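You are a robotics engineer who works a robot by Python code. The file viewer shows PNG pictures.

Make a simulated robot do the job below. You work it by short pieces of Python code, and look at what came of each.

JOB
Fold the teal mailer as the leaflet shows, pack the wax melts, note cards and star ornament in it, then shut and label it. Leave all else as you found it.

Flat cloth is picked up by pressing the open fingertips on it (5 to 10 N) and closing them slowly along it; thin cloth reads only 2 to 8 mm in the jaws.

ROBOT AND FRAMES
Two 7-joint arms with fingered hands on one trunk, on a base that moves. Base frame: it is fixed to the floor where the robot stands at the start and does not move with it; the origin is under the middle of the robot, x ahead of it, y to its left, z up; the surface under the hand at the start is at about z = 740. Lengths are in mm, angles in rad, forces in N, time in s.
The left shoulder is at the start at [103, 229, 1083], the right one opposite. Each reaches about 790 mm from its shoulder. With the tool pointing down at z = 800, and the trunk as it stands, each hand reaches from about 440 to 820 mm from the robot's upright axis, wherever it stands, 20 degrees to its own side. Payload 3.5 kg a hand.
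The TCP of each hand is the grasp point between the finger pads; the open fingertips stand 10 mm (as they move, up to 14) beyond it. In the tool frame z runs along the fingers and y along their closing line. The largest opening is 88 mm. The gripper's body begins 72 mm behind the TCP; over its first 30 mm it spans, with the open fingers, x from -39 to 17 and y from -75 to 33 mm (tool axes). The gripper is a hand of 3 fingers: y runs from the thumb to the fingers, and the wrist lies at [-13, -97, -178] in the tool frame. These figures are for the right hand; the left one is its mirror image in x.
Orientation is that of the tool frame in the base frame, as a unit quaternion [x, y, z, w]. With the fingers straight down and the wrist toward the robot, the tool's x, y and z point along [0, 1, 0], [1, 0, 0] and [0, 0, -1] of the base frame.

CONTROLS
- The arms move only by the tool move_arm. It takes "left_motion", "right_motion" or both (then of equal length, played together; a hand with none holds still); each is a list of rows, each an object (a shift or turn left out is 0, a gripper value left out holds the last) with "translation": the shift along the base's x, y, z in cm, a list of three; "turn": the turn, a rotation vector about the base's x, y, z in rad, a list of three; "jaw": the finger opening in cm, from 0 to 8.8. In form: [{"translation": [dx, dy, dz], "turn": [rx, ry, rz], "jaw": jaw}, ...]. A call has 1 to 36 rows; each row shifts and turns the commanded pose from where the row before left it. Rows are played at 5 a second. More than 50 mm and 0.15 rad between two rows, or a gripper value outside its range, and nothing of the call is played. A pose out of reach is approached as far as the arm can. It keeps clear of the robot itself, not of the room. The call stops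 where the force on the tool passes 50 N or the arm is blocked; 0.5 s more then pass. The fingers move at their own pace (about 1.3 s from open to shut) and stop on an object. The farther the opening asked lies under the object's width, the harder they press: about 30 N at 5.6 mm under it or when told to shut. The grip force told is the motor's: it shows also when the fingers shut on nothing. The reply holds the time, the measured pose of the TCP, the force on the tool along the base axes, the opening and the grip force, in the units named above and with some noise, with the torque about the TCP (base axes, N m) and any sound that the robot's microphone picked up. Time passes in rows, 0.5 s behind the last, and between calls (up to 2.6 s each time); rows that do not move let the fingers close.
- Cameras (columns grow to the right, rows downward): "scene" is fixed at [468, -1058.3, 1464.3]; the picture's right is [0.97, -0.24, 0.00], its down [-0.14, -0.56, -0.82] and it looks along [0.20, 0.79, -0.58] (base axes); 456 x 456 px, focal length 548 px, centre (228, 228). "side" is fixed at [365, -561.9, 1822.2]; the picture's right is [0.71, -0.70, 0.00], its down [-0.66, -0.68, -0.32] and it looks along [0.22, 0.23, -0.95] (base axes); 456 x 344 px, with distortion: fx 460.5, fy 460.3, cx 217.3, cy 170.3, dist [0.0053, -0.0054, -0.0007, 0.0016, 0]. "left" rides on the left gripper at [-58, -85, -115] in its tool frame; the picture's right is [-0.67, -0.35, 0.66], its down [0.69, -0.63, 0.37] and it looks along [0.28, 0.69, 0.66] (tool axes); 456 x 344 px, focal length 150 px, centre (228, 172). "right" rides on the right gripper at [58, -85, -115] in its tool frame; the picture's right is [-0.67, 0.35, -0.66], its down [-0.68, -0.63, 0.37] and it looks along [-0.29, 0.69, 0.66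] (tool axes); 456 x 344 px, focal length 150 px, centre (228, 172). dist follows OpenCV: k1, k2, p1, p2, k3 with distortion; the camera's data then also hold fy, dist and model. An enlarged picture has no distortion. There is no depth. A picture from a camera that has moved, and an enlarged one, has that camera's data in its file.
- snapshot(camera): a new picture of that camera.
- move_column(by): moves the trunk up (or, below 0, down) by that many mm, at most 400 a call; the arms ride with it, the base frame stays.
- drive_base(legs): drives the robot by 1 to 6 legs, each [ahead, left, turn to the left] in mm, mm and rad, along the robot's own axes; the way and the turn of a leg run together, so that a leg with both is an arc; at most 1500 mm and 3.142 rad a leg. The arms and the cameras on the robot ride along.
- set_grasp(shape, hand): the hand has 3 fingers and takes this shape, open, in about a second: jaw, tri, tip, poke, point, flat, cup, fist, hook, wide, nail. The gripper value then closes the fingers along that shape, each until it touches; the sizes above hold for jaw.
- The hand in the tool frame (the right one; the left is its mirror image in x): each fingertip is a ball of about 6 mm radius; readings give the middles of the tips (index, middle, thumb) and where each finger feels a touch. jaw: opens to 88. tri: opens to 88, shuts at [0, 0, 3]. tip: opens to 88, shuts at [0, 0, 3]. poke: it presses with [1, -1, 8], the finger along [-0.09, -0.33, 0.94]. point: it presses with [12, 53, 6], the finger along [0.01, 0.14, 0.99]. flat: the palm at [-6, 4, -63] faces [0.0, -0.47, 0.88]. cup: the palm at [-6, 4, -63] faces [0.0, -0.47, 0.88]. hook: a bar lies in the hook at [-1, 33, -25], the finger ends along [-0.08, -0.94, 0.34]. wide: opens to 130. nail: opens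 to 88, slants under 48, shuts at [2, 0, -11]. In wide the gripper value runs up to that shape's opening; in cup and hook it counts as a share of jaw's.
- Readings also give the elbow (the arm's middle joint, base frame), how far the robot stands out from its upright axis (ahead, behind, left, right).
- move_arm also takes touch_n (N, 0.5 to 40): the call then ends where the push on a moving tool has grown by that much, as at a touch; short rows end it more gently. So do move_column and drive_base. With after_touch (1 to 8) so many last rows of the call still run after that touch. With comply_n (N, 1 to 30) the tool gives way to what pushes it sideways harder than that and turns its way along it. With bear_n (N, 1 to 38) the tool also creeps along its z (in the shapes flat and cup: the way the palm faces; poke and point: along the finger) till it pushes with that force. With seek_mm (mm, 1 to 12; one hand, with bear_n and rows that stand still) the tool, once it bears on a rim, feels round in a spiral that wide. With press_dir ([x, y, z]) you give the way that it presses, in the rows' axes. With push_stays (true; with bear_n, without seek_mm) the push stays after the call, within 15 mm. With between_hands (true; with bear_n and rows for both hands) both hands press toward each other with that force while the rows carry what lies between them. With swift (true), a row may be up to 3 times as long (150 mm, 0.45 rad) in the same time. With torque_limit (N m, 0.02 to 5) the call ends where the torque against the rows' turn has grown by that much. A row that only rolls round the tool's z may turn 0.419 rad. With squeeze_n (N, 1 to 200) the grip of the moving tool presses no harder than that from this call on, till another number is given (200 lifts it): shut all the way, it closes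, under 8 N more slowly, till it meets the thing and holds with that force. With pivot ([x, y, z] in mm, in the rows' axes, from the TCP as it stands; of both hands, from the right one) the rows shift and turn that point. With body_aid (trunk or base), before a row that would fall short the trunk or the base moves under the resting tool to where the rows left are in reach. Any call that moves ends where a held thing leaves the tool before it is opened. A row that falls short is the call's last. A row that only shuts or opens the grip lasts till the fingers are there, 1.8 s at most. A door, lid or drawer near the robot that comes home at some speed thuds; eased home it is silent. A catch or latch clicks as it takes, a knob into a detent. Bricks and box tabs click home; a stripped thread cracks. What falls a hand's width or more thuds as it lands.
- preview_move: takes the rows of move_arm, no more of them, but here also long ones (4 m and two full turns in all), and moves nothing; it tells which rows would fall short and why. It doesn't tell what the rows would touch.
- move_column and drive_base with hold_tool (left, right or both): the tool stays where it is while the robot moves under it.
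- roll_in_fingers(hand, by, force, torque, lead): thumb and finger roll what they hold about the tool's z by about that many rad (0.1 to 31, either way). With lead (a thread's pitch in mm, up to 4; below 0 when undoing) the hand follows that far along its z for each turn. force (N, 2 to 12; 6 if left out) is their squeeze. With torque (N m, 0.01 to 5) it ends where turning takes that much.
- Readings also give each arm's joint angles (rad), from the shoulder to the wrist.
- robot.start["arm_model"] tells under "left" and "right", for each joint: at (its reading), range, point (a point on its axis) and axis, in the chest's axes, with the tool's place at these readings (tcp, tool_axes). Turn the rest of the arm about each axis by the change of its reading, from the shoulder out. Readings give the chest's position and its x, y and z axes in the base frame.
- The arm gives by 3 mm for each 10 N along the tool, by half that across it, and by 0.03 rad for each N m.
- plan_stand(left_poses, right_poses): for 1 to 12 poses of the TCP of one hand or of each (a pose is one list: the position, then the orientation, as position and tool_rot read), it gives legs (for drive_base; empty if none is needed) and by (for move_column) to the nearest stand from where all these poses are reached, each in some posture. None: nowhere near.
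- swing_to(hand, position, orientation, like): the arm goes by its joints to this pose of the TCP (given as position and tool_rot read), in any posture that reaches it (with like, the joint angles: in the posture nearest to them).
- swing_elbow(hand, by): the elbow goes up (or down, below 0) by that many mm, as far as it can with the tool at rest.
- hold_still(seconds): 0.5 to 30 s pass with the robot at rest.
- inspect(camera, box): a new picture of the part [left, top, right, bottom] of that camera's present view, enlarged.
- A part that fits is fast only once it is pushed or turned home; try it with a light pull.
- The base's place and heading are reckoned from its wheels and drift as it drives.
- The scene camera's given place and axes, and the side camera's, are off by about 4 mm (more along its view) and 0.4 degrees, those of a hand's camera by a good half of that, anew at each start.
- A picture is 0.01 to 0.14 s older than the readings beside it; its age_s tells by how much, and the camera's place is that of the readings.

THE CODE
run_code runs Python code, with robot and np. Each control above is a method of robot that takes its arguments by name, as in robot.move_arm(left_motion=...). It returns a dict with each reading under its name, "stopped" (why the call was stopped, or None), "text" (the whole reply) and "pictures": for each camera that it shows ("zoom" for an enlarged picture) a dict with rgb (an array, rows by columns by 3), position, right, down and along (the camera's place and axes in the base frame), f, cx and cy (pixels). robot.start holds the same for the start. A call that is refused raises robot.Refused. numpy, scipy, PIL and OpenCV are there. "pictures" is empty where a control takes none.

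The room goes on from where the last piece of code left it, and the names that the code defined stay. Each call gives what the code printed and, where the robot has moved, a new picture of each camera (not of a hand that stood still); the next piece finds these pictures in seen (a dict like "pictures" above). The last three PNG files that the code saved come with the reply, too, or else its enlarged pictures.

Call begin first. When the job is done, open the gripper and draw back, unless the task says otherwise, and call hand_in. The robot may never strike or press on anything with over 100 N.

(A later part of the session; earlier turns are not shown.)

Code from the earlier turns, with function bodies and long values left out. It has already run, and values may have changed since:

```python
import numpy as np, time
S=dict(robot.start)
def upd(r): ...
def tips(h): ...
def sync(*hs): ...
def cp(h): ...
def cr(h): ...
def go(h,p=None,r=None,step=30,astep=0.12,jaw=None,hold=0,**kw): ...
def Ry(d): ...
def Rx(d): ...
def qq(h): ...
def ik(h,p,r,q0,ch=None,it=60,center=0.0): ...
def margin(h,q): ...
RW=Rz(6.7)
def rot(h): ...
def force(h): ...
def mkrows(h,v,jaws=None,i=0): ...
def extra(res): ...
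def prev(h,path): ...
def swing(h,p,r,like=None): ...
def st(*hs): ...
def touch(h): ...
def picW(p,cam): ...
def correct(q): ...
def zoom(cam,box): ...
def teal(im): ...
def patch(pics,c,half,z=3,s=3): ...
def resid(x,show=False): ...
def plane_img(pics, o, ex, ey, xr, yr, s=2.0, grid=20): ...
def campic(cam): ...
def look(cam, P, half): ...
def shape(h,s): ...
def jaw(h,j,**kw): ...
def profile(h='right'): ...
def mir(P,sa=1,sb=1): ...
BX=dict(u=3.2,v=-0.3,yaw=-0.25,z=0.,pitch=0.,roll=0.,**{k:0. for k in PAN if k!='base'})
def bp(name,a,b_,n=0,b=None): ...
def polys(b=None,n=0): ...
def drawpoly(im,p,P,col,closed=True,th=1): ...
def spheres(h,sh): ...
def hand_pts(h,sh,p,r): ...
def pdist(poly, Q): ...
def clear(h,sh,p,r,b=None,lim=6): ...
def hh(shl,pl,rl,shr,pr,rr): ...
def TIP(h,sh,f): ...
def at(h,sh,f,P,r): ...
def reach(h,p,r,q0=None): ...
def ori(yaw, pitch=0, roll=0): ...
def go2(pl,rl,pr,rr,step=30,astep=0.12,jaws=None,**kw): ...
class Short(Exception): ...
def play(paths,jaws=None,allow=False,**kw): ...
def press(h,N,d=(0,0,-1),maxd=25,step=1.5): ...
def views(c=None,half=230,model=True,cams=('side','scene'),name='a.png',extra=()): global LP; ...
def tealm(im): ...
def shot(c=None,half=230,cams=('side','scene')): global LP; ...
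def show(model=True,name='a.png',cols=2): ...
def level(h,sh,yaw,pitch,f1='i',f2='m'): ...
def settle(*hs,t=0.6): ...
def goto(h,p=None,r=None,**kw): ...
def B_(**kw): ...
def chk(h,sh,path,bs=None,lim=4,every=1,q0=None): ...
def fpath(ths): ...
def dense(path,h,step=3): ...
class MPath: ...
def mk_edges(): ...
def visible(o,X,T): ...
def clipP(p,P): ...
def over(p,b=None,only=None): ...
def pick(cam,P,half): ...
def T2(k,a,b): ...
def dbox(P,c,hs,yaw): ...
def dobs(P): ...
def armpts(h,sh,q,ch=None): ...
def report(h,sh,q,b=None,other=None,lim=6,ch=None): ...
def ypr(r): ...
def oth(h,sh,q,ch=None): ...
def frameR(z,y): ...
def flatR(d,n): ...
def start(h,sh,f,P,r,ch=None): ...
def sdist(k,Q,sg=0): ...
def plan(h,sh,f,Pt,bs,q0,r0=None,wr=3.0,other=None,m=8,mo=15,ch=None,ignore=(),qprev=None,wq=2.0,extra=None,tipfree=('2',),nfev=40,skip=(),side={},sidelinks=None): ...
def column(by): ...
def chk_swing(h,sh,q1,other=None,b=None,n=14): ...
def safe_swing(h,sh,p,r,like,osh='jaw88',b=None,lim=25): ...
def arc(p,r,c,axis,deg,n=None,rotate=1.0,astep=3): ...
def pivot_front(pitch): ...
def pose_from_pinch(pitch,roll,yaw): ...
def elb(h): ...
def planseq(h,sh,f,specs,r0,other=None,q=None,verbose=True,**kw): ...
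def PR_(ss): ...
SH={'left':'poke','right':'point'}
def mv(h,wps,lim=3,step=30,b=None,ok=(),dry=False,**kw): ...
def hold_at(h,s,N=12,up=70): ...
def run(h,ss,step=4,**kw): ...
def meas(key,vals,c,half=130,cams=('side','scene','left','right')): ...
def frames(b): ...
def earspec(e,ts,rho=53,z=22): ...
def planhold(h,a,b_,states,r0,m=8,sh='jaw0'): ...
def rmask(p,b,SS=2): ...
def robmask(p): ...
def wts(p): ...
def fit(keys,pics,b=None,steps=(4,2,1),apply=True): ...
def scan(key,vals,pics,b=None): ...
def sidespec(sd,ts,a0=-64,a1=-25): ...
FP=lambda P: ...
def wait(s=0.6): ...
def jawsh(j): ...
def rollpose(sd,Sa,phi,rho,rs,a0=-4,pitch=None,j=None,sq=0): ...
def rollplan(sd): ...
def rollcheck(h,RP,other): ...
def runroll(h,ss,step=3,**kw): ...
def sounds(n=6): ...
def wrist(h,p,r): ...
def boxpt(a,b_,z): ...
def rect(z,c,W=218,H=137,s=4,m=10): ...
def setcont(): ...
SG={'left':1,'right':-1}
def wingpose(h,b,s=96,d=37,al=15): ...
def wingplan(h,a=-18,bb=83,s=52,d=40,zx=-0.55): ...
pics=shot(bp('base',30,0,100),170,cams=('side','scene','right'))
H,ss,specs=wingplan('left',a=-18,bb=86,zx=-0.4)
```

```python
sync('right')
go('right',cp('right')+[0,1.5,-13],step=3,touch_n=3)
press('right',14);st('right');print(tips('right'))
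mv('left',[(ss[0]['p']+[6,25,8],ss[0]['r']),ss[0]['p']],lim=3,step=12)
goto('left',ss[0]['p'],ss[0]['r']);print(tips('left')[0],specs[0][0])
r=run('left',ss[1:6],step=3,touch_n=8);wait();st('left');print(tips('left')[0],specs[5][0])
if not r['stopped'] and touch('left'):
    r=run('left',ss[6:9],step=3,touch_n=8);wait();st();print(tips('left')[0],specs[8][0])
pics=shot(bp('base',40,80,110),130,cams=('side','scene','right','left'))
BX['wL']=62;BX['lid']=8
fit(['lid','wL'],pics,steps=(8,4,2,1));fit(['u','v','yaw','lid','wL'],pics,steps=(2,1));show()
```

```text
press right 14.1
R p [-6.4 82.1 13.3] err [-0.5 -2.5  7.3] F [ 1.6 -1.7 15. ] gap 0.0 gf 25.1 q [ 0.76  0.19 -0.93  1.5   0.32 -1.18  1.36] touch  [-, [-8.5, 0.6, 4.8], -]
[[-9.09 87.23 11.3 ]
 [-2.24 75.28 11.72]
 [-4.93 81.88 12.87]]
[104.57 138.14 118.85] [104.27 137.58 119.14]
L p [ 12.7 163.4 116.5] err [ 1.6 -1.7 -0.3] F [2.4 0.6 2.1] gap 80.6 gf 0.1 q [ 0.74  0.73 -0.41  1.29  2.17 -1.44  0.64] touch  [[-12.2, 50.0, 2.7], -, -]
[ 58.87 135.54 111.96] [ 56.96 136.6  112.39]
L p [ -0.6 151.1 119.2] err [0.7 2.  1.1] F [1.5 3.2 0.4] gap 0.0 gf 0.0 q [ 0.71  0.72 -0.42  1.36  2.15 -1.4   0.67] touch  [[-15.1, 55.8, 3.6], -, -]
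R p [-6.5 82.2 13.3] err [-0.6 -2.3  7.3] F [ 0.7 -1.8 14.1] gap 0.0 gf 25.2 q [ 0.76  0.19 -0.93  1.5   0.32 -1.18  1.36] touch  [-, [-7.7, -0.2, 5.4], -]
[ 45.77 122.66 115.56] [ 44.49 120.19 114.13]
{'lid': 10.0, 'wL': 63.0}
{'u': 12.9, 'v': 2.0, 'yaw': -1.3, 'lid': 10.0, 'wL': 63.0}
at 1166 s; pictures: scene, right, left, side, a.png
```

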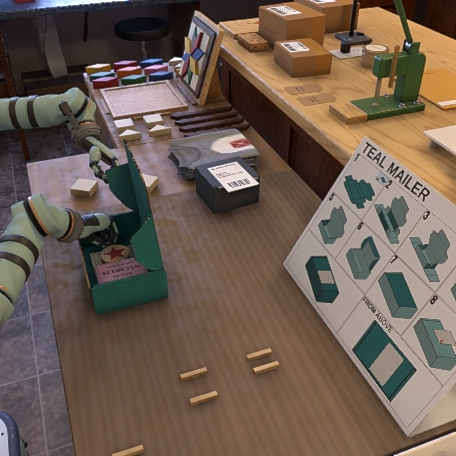

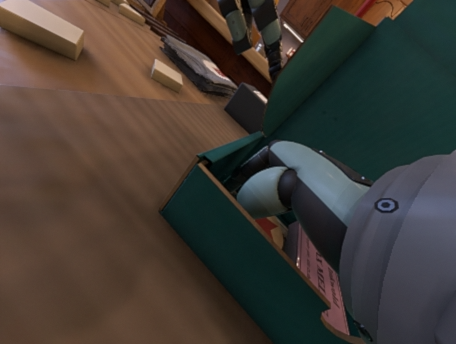

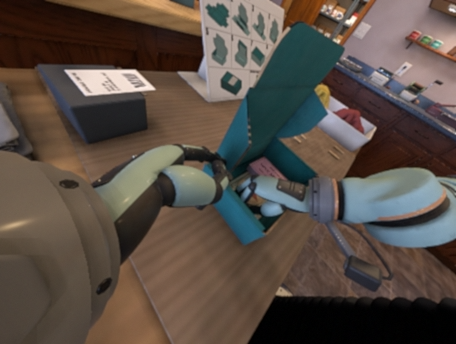

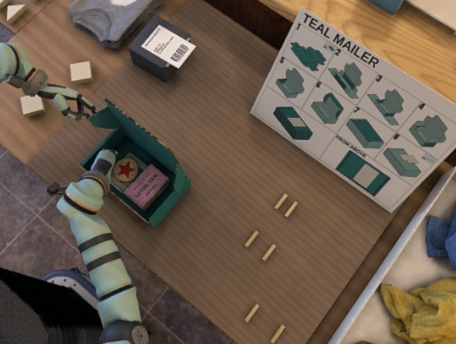

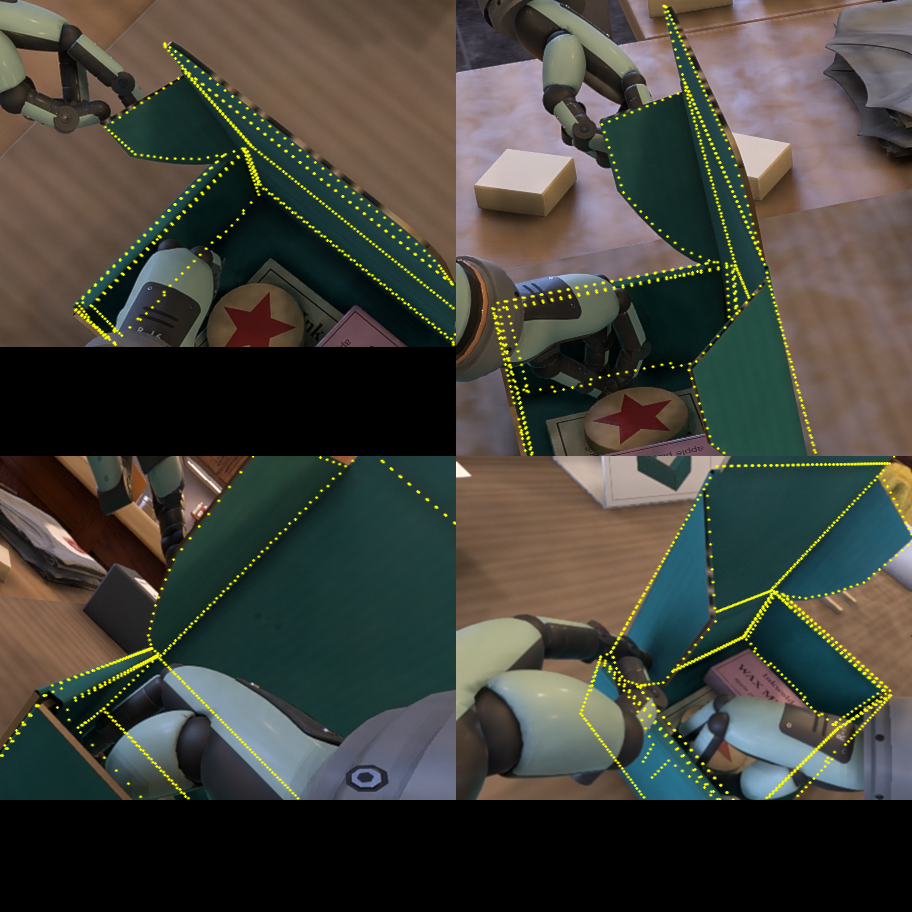

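```python
r=run('left',ss[9:],step=3,touch_n=8);wait();st('left');print(tips('left')[0],specs[-1][0])
pics=shot(bp('base',40,80,110),130,cams=('side','scene','right','left'))
BX['wL']=92;BX['lid']=5
fit(['lid','wL'],pics,steps=(4,2,1));show()
```

```text
L p [ -4.6 131.  118.6] err [ 0.2 -0.7 -1. ] F [-0.6  3.   0.7] gap 80.5 gf 0.2 q [ 0.71  0.71 -0.43  1.4   2.11 -1.36  0.7 ] touch  [[-14.9, 55.9, 4.8], -, -]
[ 40.66 104.28 115.27] [ 40.9  102.84 115.86]
{'lid': 7.0, 'wL': 95.0}
at 1169 s; pictures: scene, left, side, a.png
```

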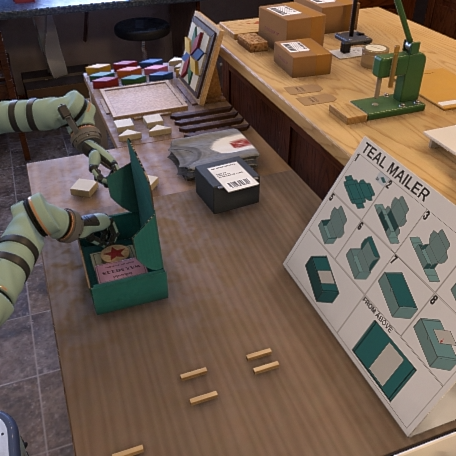

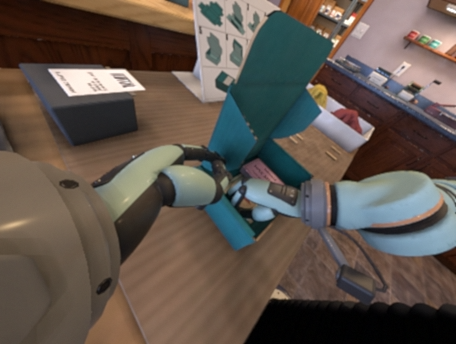

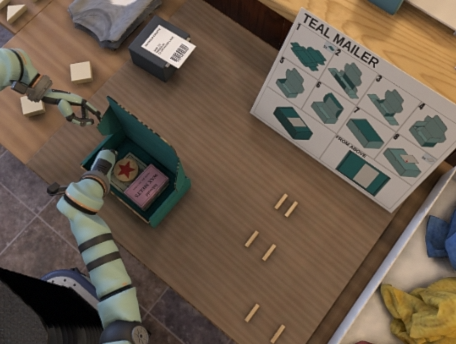

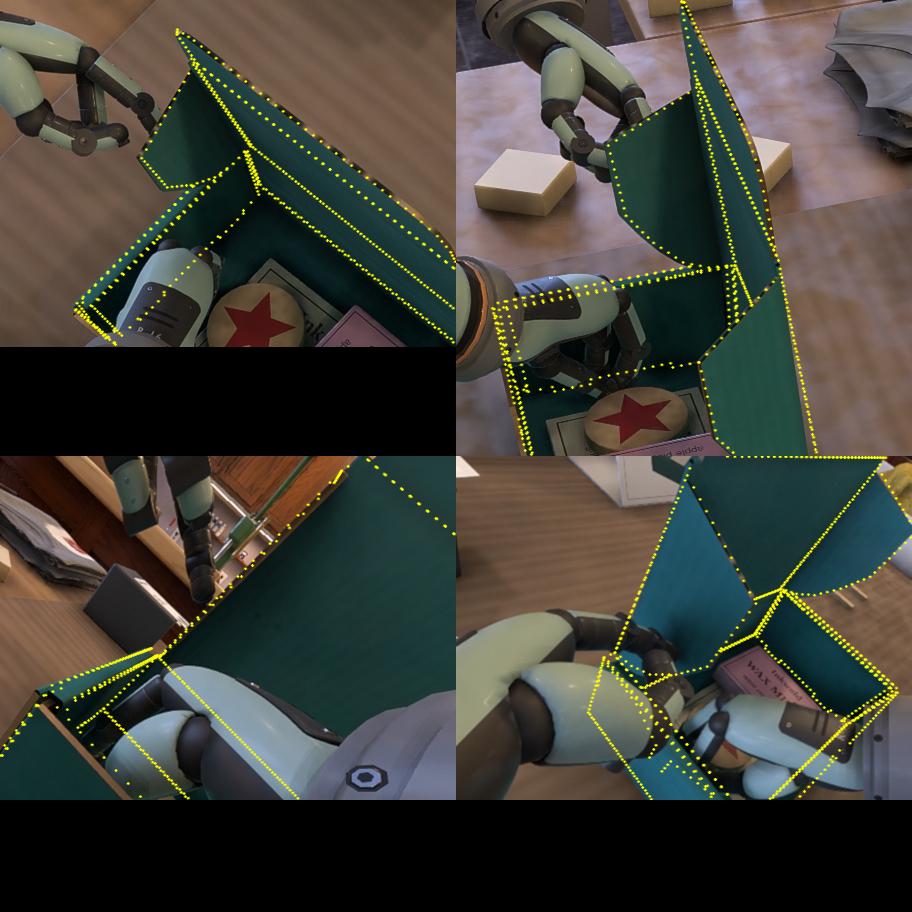

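```python
go('left',cp('left')+[0,30,3],step=4);go('left',cp('left')+[-10,70,25],step=15)
go('right',cp('right')+[0,0,14],step=4);go('right',cp('right')+[0,0,80],step=10)
BX['wL']=63
mv('right',[([-60,-20,140],ori(20,10,0)),([-60,-150,220],ori(10,0,10))],lim=6)
pics=shot(bp('base',30,0,110),180,cams=('side','scene','right','left'))
fit(['lid','wL','wR','T'],pics,steps=(4,2,1));fit(['u','v','yaw','lid','wR','wL','T'],pics,steps=(2,1,.5));setcont();show()
def tuckpose(h,b,L=40,bb=0,al=30):
    R,t=frames(b)['T'];sg=SG[h]
    e=np.cos(np.radians(al))*R[:,0]+np.sin(np.radians(al))*sg*R[:,1]
    r=frameR(-e,-R[:,2]);P=bp('T',262+L,bb,0,b)
    return P-r.apply([0,0,3]),r
for al in (0,25,45):
    q=qq('right')
    for T_ in (0,20,40,60,80,100):
        b=B_(T=T_);p,r=tuckpose('right',b,al=al,bb=5);q,e=ik('right',p,r,q,center=.3)
        print(al,T_,np.round(p),np.round(q,2),round(e,1),round(margin('right',q),2),{k:v for k,v in report('right',jawsh(3),q,b,lim=8).items() if k!='T'})
```

```text
{'lid': 7.0, 'wL': 64.0, 'wR': 63.0, 'T': 0.0}
{'u': 12.9, 'v': 2.0, 'yaw': -1.0, 'lid': 7.0, 'wR': 63.0, 'wL': 63.5, 'T': 0.0}
0 0 [ 67.   6. 240.] [ 1.41  0.46 -0.94  1.55  1.24 -1.94  1.82] 0.0 0.86 {}
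0 20 [ 53.   6. 236.] [ 1.32  0.5  -1.07  1.81  0.84 -1.94  2.02] 0.0 0.7 {}
0 40 [ 41.   6. 228.] [ 1.12  0.45 -1.12  1.89  0.27 -1.92  2.03] 0.0 0.62 {}
0 60 [ 32.   7. 216.] [ 0.95  0.4  -1.2   1.8  -0.35 -1.77  2.08] 0.0 0.72 {}
0 80 [ 28.   7. 201.] [ 0.81  0.3  -1.18  1.53 -0.94 -1.66  2.29] 0.0 0.71 {}
0 100 [ 29.   7. 186.] [ 0.75  0.12 -1.05  1.06 -1.43 -1.79  2.74] 0.0 0.26 {'F': (-12.4, 'cam'), 'table': (-5.5, 'wrist')}
25 0 [ 67.   5. 239.] [ 1.12  0.48 -0.63  1.7   1.07 -1.62  1.66] 0.0 0.82 {}
25 20 [ 53.   5. 236.] [ 0.99  0.54 -0.76  1.92  0.59 -1.4   1.71] 0.0 0.6 {}
25 40 [ 41.   5. 227.] [ 0.83  0.54 -0.86  1.98 -0.02 -1.18  1.77] 0.0 0.54 {}
25 60 [ 32.   5. 215.] [ 0.68  0.49 -0.9   1.87 -0.77 -0.94  1.99] 0.0 0.64 {}
25 80 [ 28.   5. 201.] [ 0.65  0.43 -0.97  1.61 -1.48 -1.02  2.53] 0.0 0.48 {}
25 100 [ 29.   5. 186.] [ 0.82  0.37 -1.2   1.2  -1.56 -1.57  2.98] 0.0 0.02 {'F': (-24.1, 'wrist'), 'eFR': (-8.9, 'wrist'), 'SR': (-6.3, 'wrist'), 'PR': (-7.4, 'wrist'), 'IR': (-7.5, 'wrist'), 'table': (0.4, 'wrist')}
45 0 [ 67.   4. 239.] [ 0.91  0.44 -0.45  1.73  1.03 -1.29  1.49] 0.0 0.78 {}
45 20 [ 53.   4. 235.] [ 0.78  0.5  -0.56  1.88  0.59 -0.93  1.44] 0.0 0.63 {}
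45 40 [ 41.   4. 227.] [ 0.62  0.46 -0.59  1.89  0.05 -0.55  1.38] 0.0 0.62 {}
45 60 [ 33.   5. 215.] [ 0.43  0.24 -0.44  1.76 -0.52 -0.    1.18] 0.0 0.64 {}
45 80 [ 29.   5. 201.] [ 0.41  0.14 -0.37  1.51 -0.35  0.6   0.43] 0.0 0.54 {}
45 100 [ 30.   5. 187.] [ 0.6   0.22 -0.56  1.14 -0.21  1.22 -0.16] 0.0 0.62 {'F': (-29.4, 'wrist'), 'eFR': (-30.7, 'wrist'), 'SR': (-32.8, 'wrist'), 'PR': (-32.4, 'wrist'), 'IR': (-25.0, 'wrist')}
at 1179 s; pictures: scene, right, left, side, a.png
```

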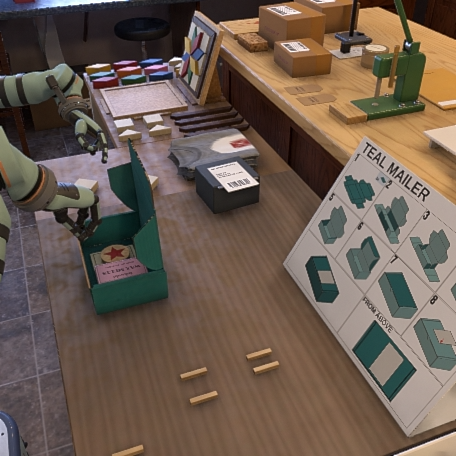

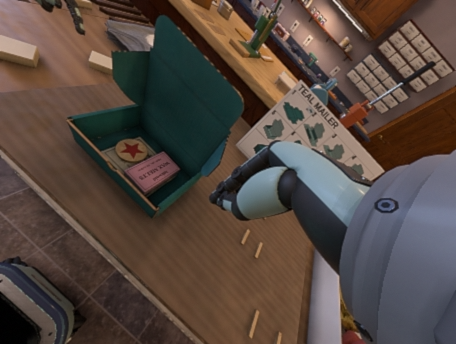

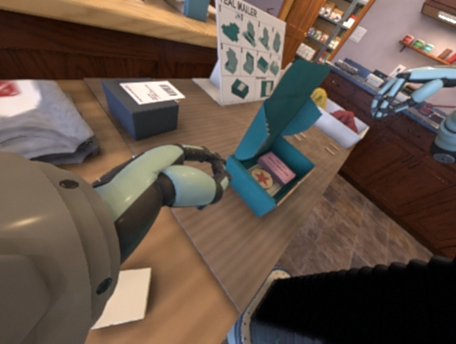

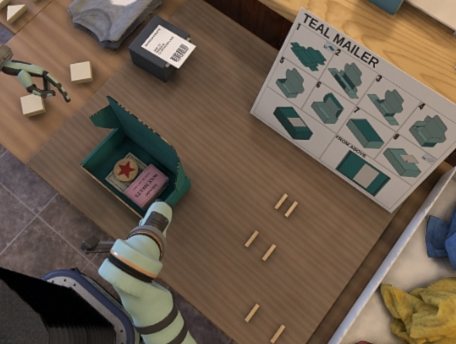

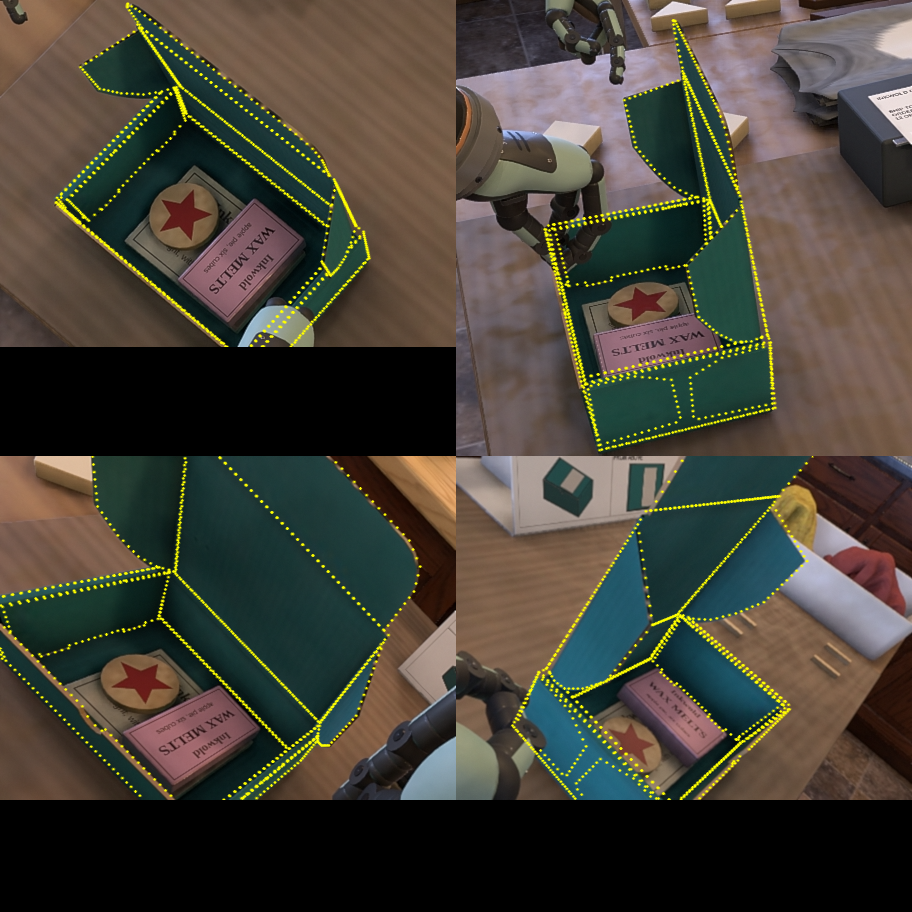

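```python
TS=[(0,7),(8,8),(16,8),(25,8),(35,6),(45,4),(55,2),(65,0),(75,-2),(85,-5),(92,-7),(98,-9)]
tp=[tuckpose('right',B_(T=a,lid=c),L=44,bb=2,al=5) for a,c in TS]
q=qq('right')
for (a,c),(p,r) in zip(TS,tp):
    q,e=ik('right',p,r,q,center=.3);print(a,c,np.round(p),np.round(q,2),round(margin('right',q),2),{k:v for k,v in report('right',jawsh(3),q,B_(T=a,lid=c),lim=20).items() if k!='T'})
jaw('right',36);SH['right']=jawsh(36)
mv('right',[([-20,-80,290],ori(0,0,5)),(tp[0][0]+[-2,0,45],tp[0][1]),tp[0][0]],lim=5,step=20)
goto('right',*tp[0]);print(prev('right',tp[1:]))
st('right');print(tips('right'))
LP={k:look(k,bp('T',300,0,0),90) for k in ('side','scene','left','right')};show(True)
```

```text
0 7 [ 67.   3. 244.] [ 1.35  0.48 -0.86  1.6   1.21 -1.89  1.79] 0.88 {}
8 8 [ 57.   3. 242.] [ 1.35  0.55 -0.98  1.75  1.06 -1.84  1.92] 0.77 {}
16 8 [ 51.   3. 240.] [ 1.31  0.56 -1.03  1.84  0.89 -1.85  1.99] 0.67 {}
25 8 [ 45.   3. 237.] [ 1.21  0.53 -1.04  1.91  0.64 -1.86  2.  ] 0.6 {}
35 6 [ 44.   3. 234.] [ 1.12  0.5  -1.04  1.93  0.39 -1.82  1.97] 0.58 {}
45 4 [ 43.   3. 230.] [ 1.04  0.48 -1.06  1.92  0.13 -1.74  1.95] 0.59 {}
55 2 [ 44.   3. 225.] [ 0.97  0.46 -1.09  1.89 -0.13 -1.65  1.96] 0.63 {}
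65 0 [ 45.   3. 219.] [ 0.91  0.43 -1.11  1.82 -0.39 -1.57  2.  ] 0.7 {}
75 -2 [ 47.   3. 213.] [ 0.85  0.4  -1.11  1.72 -0.66 -1.49  2.08] 0.79 {}
85 -5 [ 52.   3. 207.] [ 0.81  0.36 -1.09  1.6  -0.89 -1.44  2.19] 0.76 {}
92 -7 [ 56.   3. 202.] [ 0.78  0.32 -1.07  1.5  -1.06 -1.41  2.28] 0.72 {}
98 -9 [ 60.   3. 198.] [ 0.77  0.28 -1.04  1.4  -1.2  -1.41  2.38] 0.62 {}
every row is in reach
R p [ 67.5   2.  243.8] err [ 0.5 -0.7  0.2] F [-0.6 -0.7  0.3] gap 33.6 gf 0.0 q [ 1.27  0.38 -0.71  1.61  1.15 -2.02  1.73] touch None
[[ 90.78   7.11 242.3 ]
 [ 92.24  -6.99 242.89]
 [ 43.03   2.91 238.94]]
at 1186 s; pictures: scene, right, side, a.png
```

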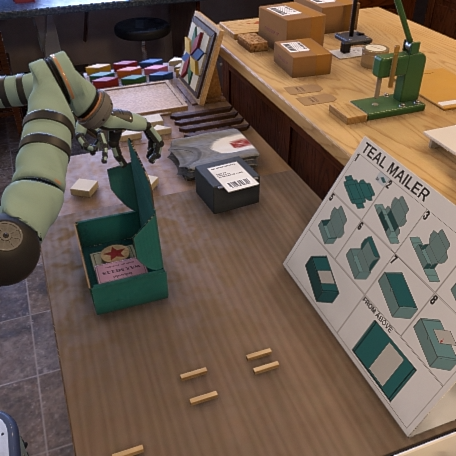

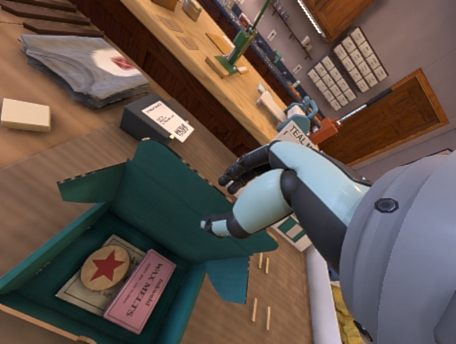

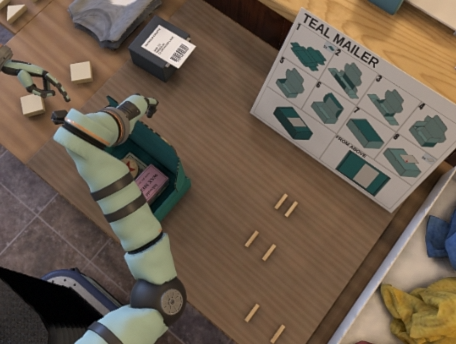

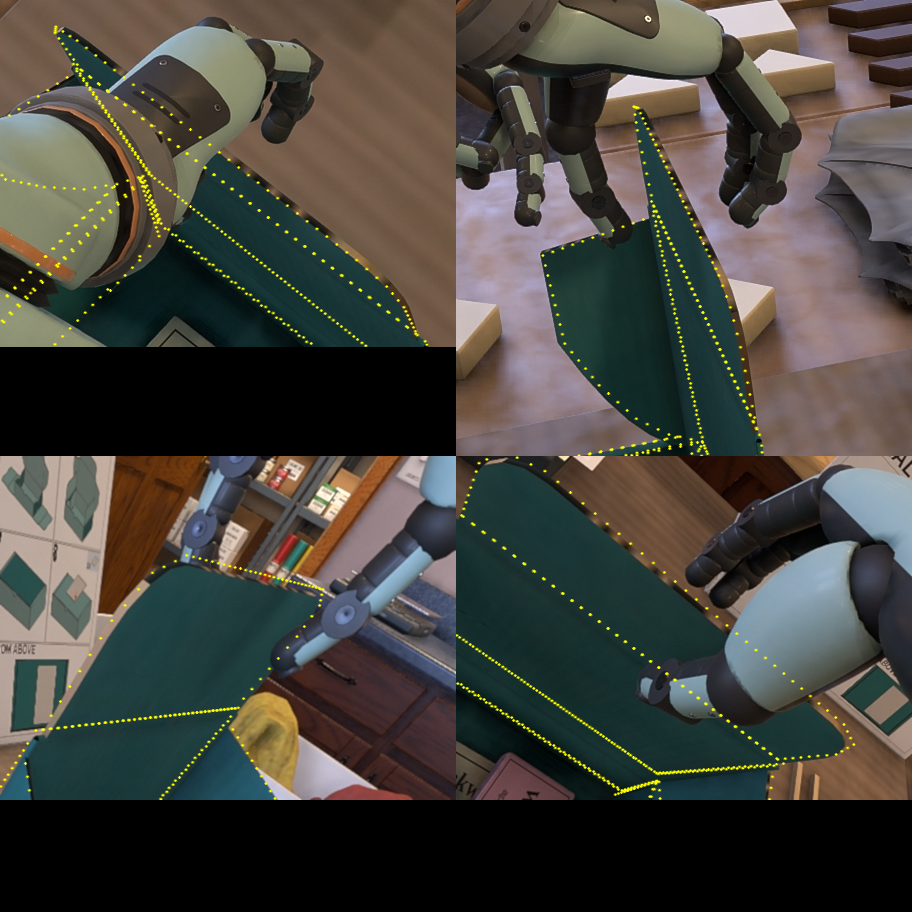

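```python
tp=[tuckpose('right',B_(T=a,lid=c),L=42,bb=2,al=5) for a,c in TS]
go('right',*tp[0]);jaw('right',14);jaw('right',0,squeeze_n=25);wait();SH['right']=jawsh(3);st('right');print(tips('right'))
r=play({'right':dense(tp[1:5],'right',3)},touch_n=18);wait();st('right')
pics=shot(bp('base',40,0,140),170,cams=('side','scene','left'))
BX['T']=33;BX['lid']=7
fit(['lid','T'],pics,steps=(8,4,2,1));fit(['u','v','yaw','lid','T'],pics,steps=(2,1));show()
```

```text
R p [ 66.6   0.7 240.4] err [-0.5 -2.  -1.2] F [-0.4  0.   0.5] gap 0.0 gf 25.0 q [ 1.26  0.38 -0.71  1.61  1.15 -2.02  1.74] touch  [[4.8, 4.1, 3.4], [-7.8, 2.4, 3.0], [-0.7, 0.1, 1.7]]
[[ 72.28   5.06 238.54]
 [ 73.    -6.91 237.61]
 [ 63.43   1.44 238.16]]
R p [ 43.    3.8 236.1] err [-1.9  0.7  3.8] F [-1.9  0.7  7.2] gap 0.0 gf 24.6 q [ 1.08  0.47 -1.    1.95  0.36 -1.82  1.91] touch  [[4.9, 4.5, 1.7], [-12.7, 4.3, 2.1], [-0.5, 1.7, 3.1]]
{'lid': 15.0, 'T': 37.0}
{'u': 12.9, 'v': 1.0, 'yaw': -1.0, 'lid': 15.0, 'T': 37.0}
at 1194 s; pictures: scene, right, side, a.png
```

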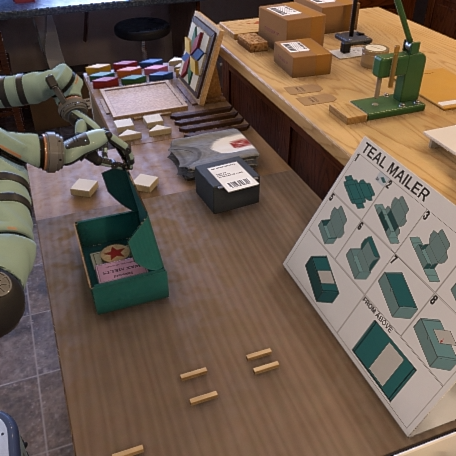

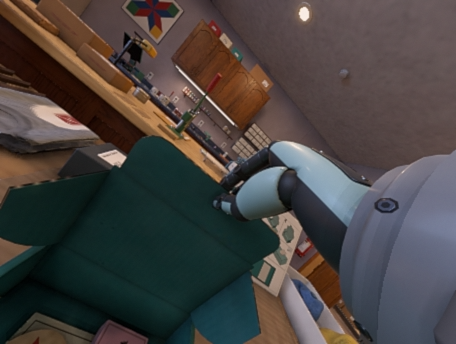

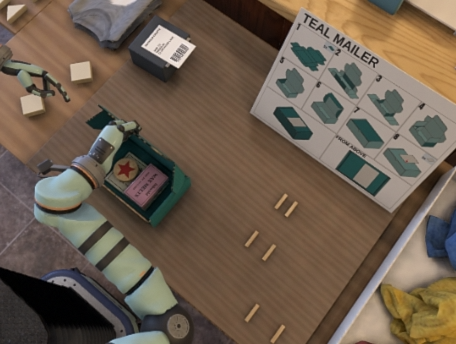

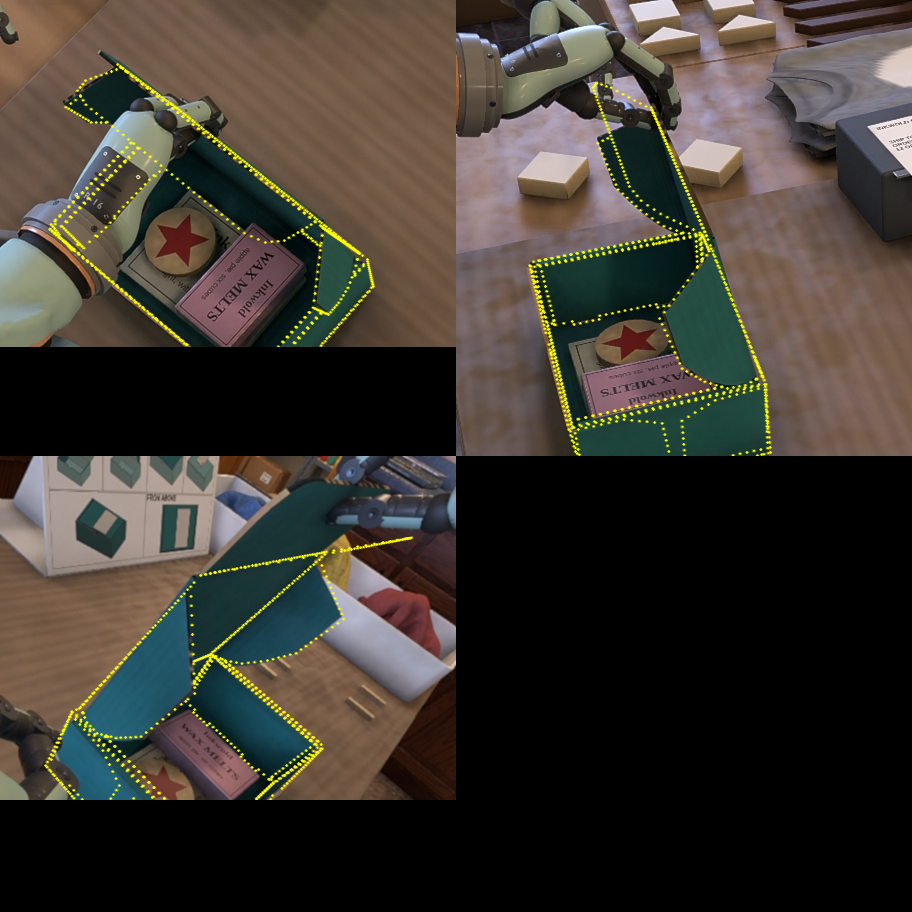

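```python
print(scan('T',np.arange(-20,31,4),pics))
BX['T']=0;fit(['T','lid'],pics,steps=(2,1));print(tips('right'),ypr(rot('right')),ypr(cr('right')))
LP={k:look(k,bp('T',280,0,0),90) for k in ('side','scene','left','right')};show(True)
```

```text
0.0
{'T': 0.0, 'lid': 15.0}
[[ 49.59   9.3  237.36]
 [ 51.36  -7.91 237.7 ]
 [ 41.94   2.62 233.78]] [ 2. 39.  4.] [ 2. 39.  4.]
at 1194 s; pictures: a.png
```

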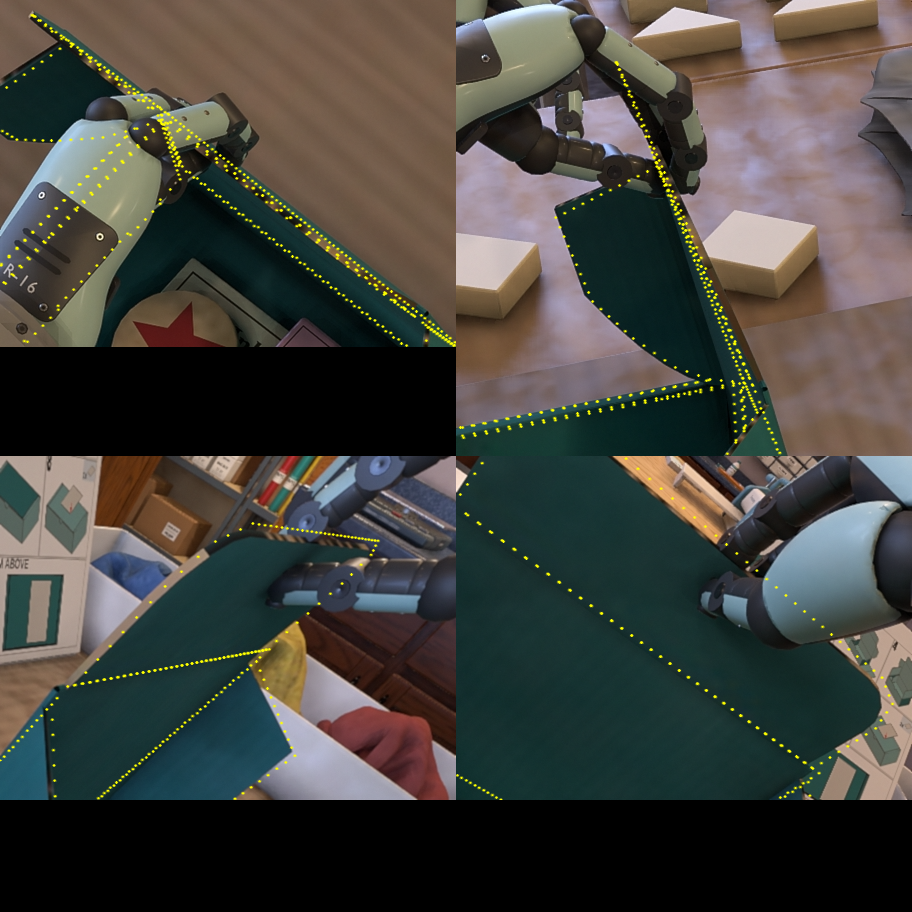

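```python
r0=cr('right')
for k in range(4):
    r=go('right',cp('right')+[0,0,-2.5],r0,step=1.25,touch_n=8);wait(.5);st('right')
    if np.linalg.norm(force('right'))>16: break
print(tips('right'))
LP={k:look(k,bp('T',270,0,0),110) for k in ('side','scene','left','right')};pics=list(LP.values())
best=None
for T_ in range(-20,61,10):
    pass
show(False)
```

```text
R p [ 41.    2.9 234.9] err [-3.9 -0.2  5.1] F [-2.1  0.9 11.5] gap 0.0 gf 24.7 q [ 1.08  0.47 -1.    1.95  0.35 -1.82  1.92] touch  [[5.6, 3.9, 2.1], [-10.1, 4.7, 1.5], [-0.9, 1.1, 2.9]]
R p [ 41.    2.4 234.5] err [-3.9 -0.7  7.2] F [-3.   1.2 14.7] gap 0.0 gf 25.0 q [ 1.08  0.47 -1.    1.95  0.35 -1.81  1.92] touch  [[5.0, 4.5, 2.5], [-10.3, 4.0, 1.0], [-0.8, 0.0, 2.8]]
R p [ 42.    3.1 234.3] err [-3.  -0.   9.5] F [-2.2  1.5 17.5] gap 0.0 gf 25.3 q [ 1.08  0.48 -1.    1.94  0.34 -1.81  1.92] touch  [[6.2, 5.1, 2.6], [-12.5, 4.3, 1.4], [0.1, 1.7, 1.8]]
[[ 50.5    9.02 236.8 ]
 [ 50.95  -9.8  235.09]
 [ 41.93   2.67 232.28]]
at 1198 s; pictures: scene, side, a.png
```

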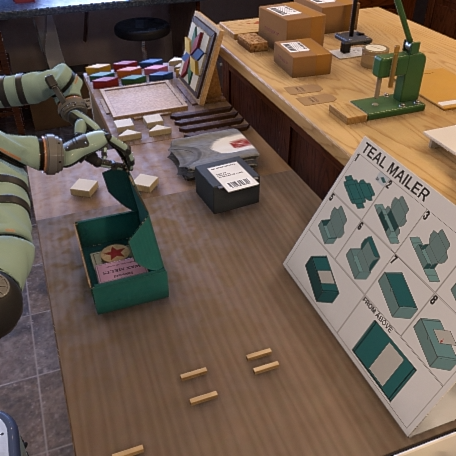

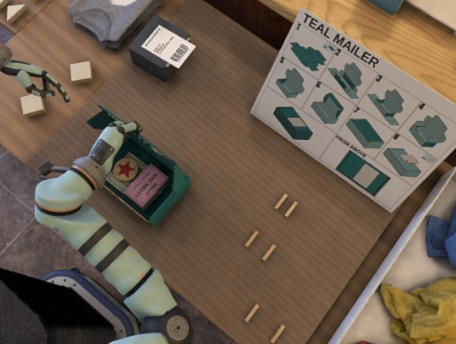

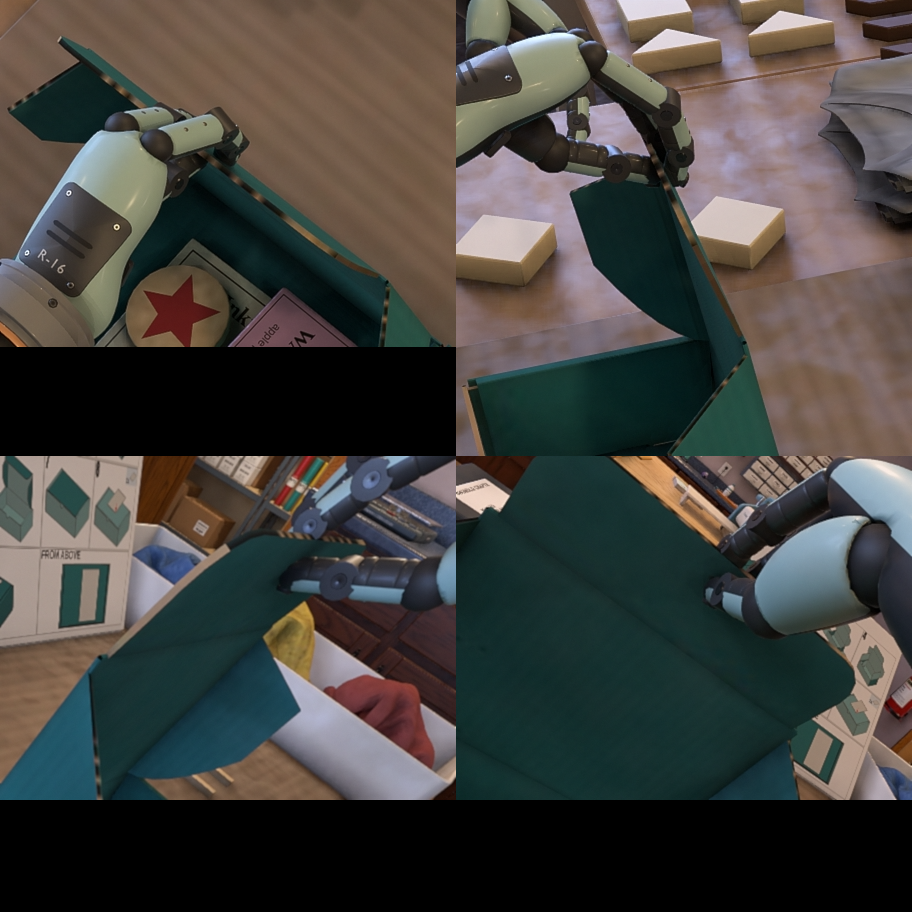

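```python
go('right',cp('right')+[0,0,2],r0,step=1);wait(.5);st('right')
for k in range(4):
    r=go('right',cp('right')+[-5,0,-1.5],r0,step=2,touch_n=6);wait(.5);st('right')
    if np.linalg.norm(force('right'))>19 or np.linalg.norm(force('right'))<10: break
print(tips('right'))
LP={k:look(k,bp('T',270,0,0),110) for k in ('side','scene','left','right')};pics=list(LP.values())
show(False)
```

```text
R p [ 42.4   2.6 234.6] err [-2.5 -0.6  7.8] F [-2.2 -0.9 15.5] gap 0.0 gf 25.4 q [ 1.08  0.47 -1.    1.94  0.34 -1.81  1.92] touch  [[5.4, 4.1, 2.8], [-11.9, 4.8, 1.5], [-0.4, 2.2, 1.6]]
R p [ 37.7   2.1 232.6] err [-2.2 -1.   7.3] F [-2.5 -0.5 15.6] gap 0.0 gf 25.3 q [ 1.07  0.48 -1.01  1.96  0.34 -1.82  1.93] touch  [[6.8, 5.2, 3.6], [-12.3, 4.6, 1.6], [-0.5, 2.3, 1.9]]
R p [ 32.5   1.1 231.8] err [-2.5 -2.   8. ] F [-2.6 -1.6 13.3] gap 0.0 gf 25.1 q [ 1.06  0.47 -1.01  1.97  0.34 -1.84  1.93] touch  [[4.9, 5.6, 3.3], [-8.4, 5.6, 3.2], [0.0, 2.5, 2.2]]
R p [ 25.3   0.8 229.5] err [-4.6 -2.4  7.2] F [-3.1 -3.2 14.9] gap 0.0 gf 25.1 q [ 1.04  0.47 -1.01  1.99  0.33 -1.86  1.93] touch  [[5.4, 5.0, 2.1], [-7.5, 4.5, 2.8], [0.7, 3.5, 2.3]]
R p [ 21.3   1.5 227.3] err [-3.6 -1.6  6.5] F [-2.5 -2.7 14.6] gap 0.0 gf 24.2 q [ 1.03  0.46 -1.01  2.01  0.33 -1.87  1.93] touch  [[5.5, 5.7, 3.1], [-6.5, 5.1, 3.5], [2.4, 2.6, 1.7]]
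[[ 29.87   7.4  229.85]
 [ 30.71  -4.93 228.85]
 [ 20.61   3.79 226.03]]
at 1205 s; pictures: scene, right, side, a.png
```

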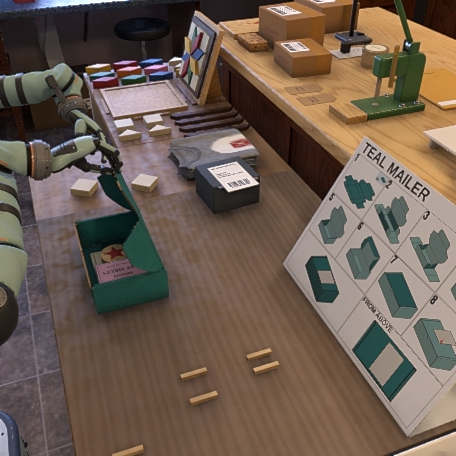

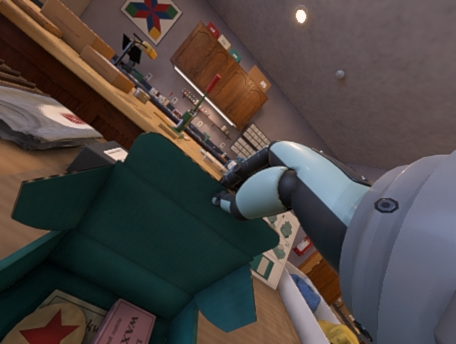

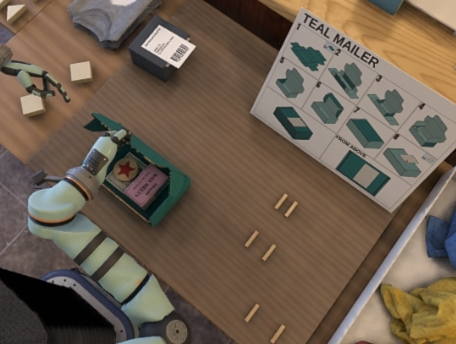

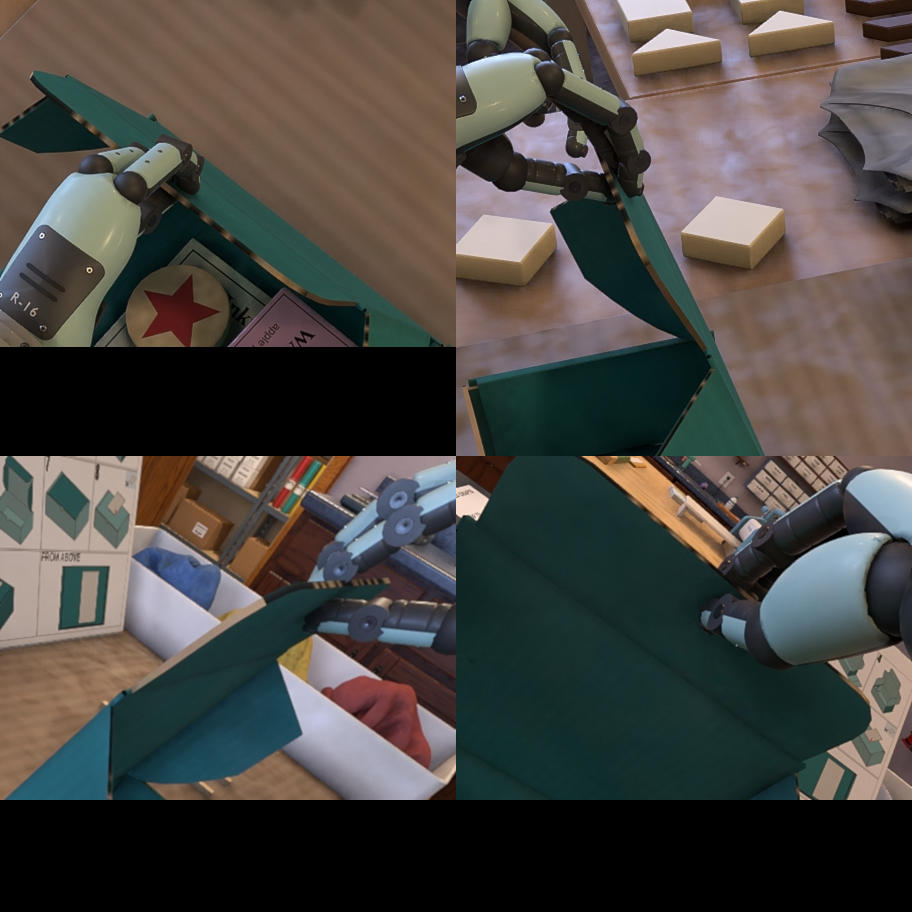

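```python
res=robot.hold_still(seconds=1.5);upd(res);print(res['text'][:1500])
pics=shot(bp('base',30,0,130),170,cams=('side','scene','left','right'))
BX['T']=4;BX['lid']=22
fit(['lid','wL','wR','T'],pics,steps=(4,2,1));fit(['u','v','yaw','lid','T','B'],pics,steps=(2,1,.5));show()
```

```text
t: 1206.9
left_position: [417.3, 42.5, 895.9]
left_tool_rot: [0.664, 0.551, -0.464, 0.198]
left_wrist_force: [0.7, -0.3, 0.0]
left_mean force: [-0.07, -0.1, -0.15]
left_moment: [0.01, 0.02, 0.0]
left_finger_gap: 80.5
left_gripper_force: 0.0
left_shape: point
left_fingertips: [[-10.7, 52.0, 0.2], [8.3, -6.5, -47.9], [-14.7, 25.9, -23.3]]
left_joint angles: [0.661, 0.89, -0.333, 1.354, 2.361, -1.543, 0.635]
left_elbow: [113.3, 224.2, 989.5]
right_position: [478.9, -181.8, 977.2]
right_tool_rot: [0.619, 0.707, 0.28, 0.196]
right_wrist_force: [-3.0, -0.2, 14.4]
right_mean force: [-2.22, -0.07, 13.83]
right_moment: [-0.01, -0.13, 0.06]
right_finger_gap: 0.0
right_gripper_force: 24.9
right_shape: jaw
right_fingertips: [[4.2, 7.7, 4.5], [-11.3, 8.9, 4.3], [-0.3, -0.1, 0.9]]
right_touch: [[5.2, 6.4, 4.2], [-12.1, 5.7, 2.7], [-0.8, 2.9, 1.8]]
right_joint angles: [1.033, 0.464, -1.012, 2.007, 0.325, -1.873, 1.932]
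right_elbow: [292.9, -509.2, 981.3]
trunk travel left (down, up): [-222.0, 233.0]
robot x, y, heading: [-59.9, -244.5, 0.117]
stands out: [574.0, 259.0, 522.0, 363.0]
chest position: [-44.0, -242.0, 1146.0]
chest axes: [[0.9829, 0.1145, -0.1443], [-0.1159, 0.9933, -0.0011], [0.1432, 0.0178, 0.9895]]
{'lid': 22.0, 'wL': 59.5, 'wR': 61.0, 'T': 0.0}
{'u': 12.9, 'v': 3.0, 'yaw': 0.0, 'lid': 22.0, 'T': -0.5, 'B': 88.0}
at 1207 s; pictures: scene, side, a.png
```

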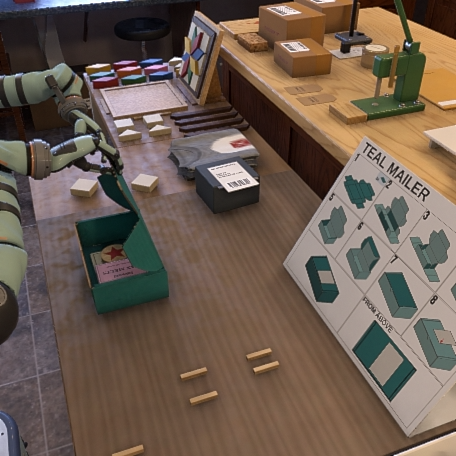

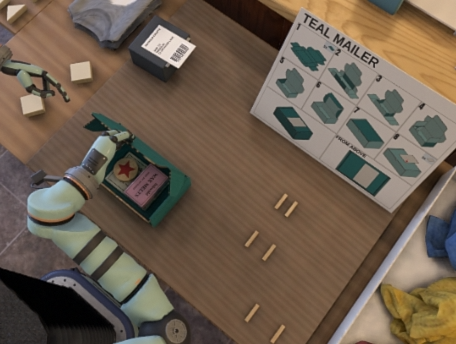

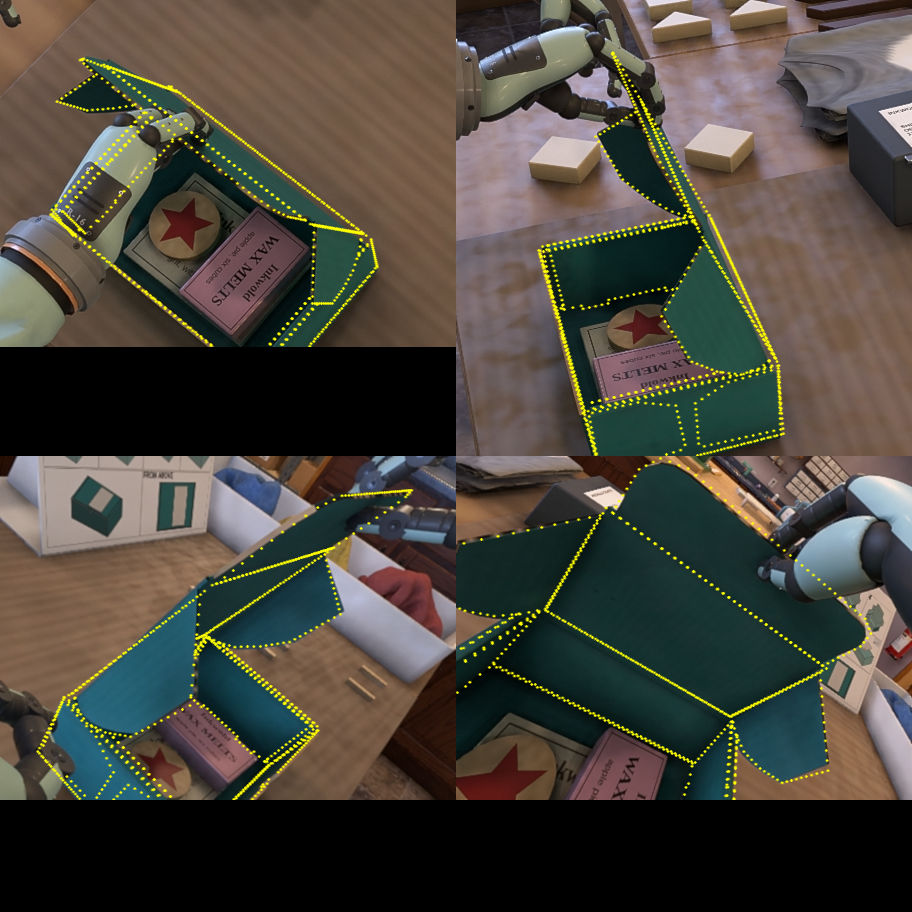

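```python
def mom(h): return RW.inv().apply(np.array(S[h+'_moment']))
c=cp('right')+cr('right').apply([0,4,3])
for k in range(3):
    r1=Ry(-5)*cr('right');p1=c+Ry(-5).apply(cp('right')-c)
    go('right',p1,r1,astep=0.03);wait(.6);st('right');print(mom('right'),ypr(rot('right')))
    if np.linalg.norm(force('right'))<9: break
pics=shot(bp('base',30,0,150),140,cams=('side','scene','left','right'))
BX['T']=10
fit(['lid','T'],pics,steps=(8,4,2,1));show()
```

```text
R p [ 21.4   1.5 228. ] err [-3.5 -1.6  7.6] F [-3.5 -1.5 13.8] gap 0.0 gf 25.3 q [ 1.04  0.48 -1.07  2.    0.22 -1.85  1.98] touch  [[4.9, 5.9, 3.3], [-10.7, 5.9, 2.9], [0.2, 3.8, 1.6]]
[ 0.03 -0.04  0.  ] [ 2. 45.  4.]
R p [ 20.9   1.3 228.4] err [-4.1 -1.9  8.4] F [-2.7  0.3 11.5] gap 0.0 gf 24.9 q [ 1.03  0.49 -1.13  1.99  0.09 -1.82  2.02] touch  [[6.9, 5.8, 3.6], [-12.1, 6.0, 2.7], [1.2, 3.2, 1.8]]
[0.06 0.03 0.01] [ 3. 50.  4.]
R p [ 20.7   1.4 225.9] err [-4.4 -1.8  6.3] F [-3.3  1.6 11.4] gap 0.0 gf 24.6 q [ 1.02  0.5  -1.18  1.97 -0.03 -1.8   2.07] touch  [[7.2, 7.3, 1.9], [-11.3, 6.9, 2.2], [1.4, 4.0, 1.6]]
[-0.01  0.04  0.08] [ 4. 55.  3.]
{'lid': 21.0, 'T': 4.0}
at 1211 s; pictures: scene, right, side, a.png
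```

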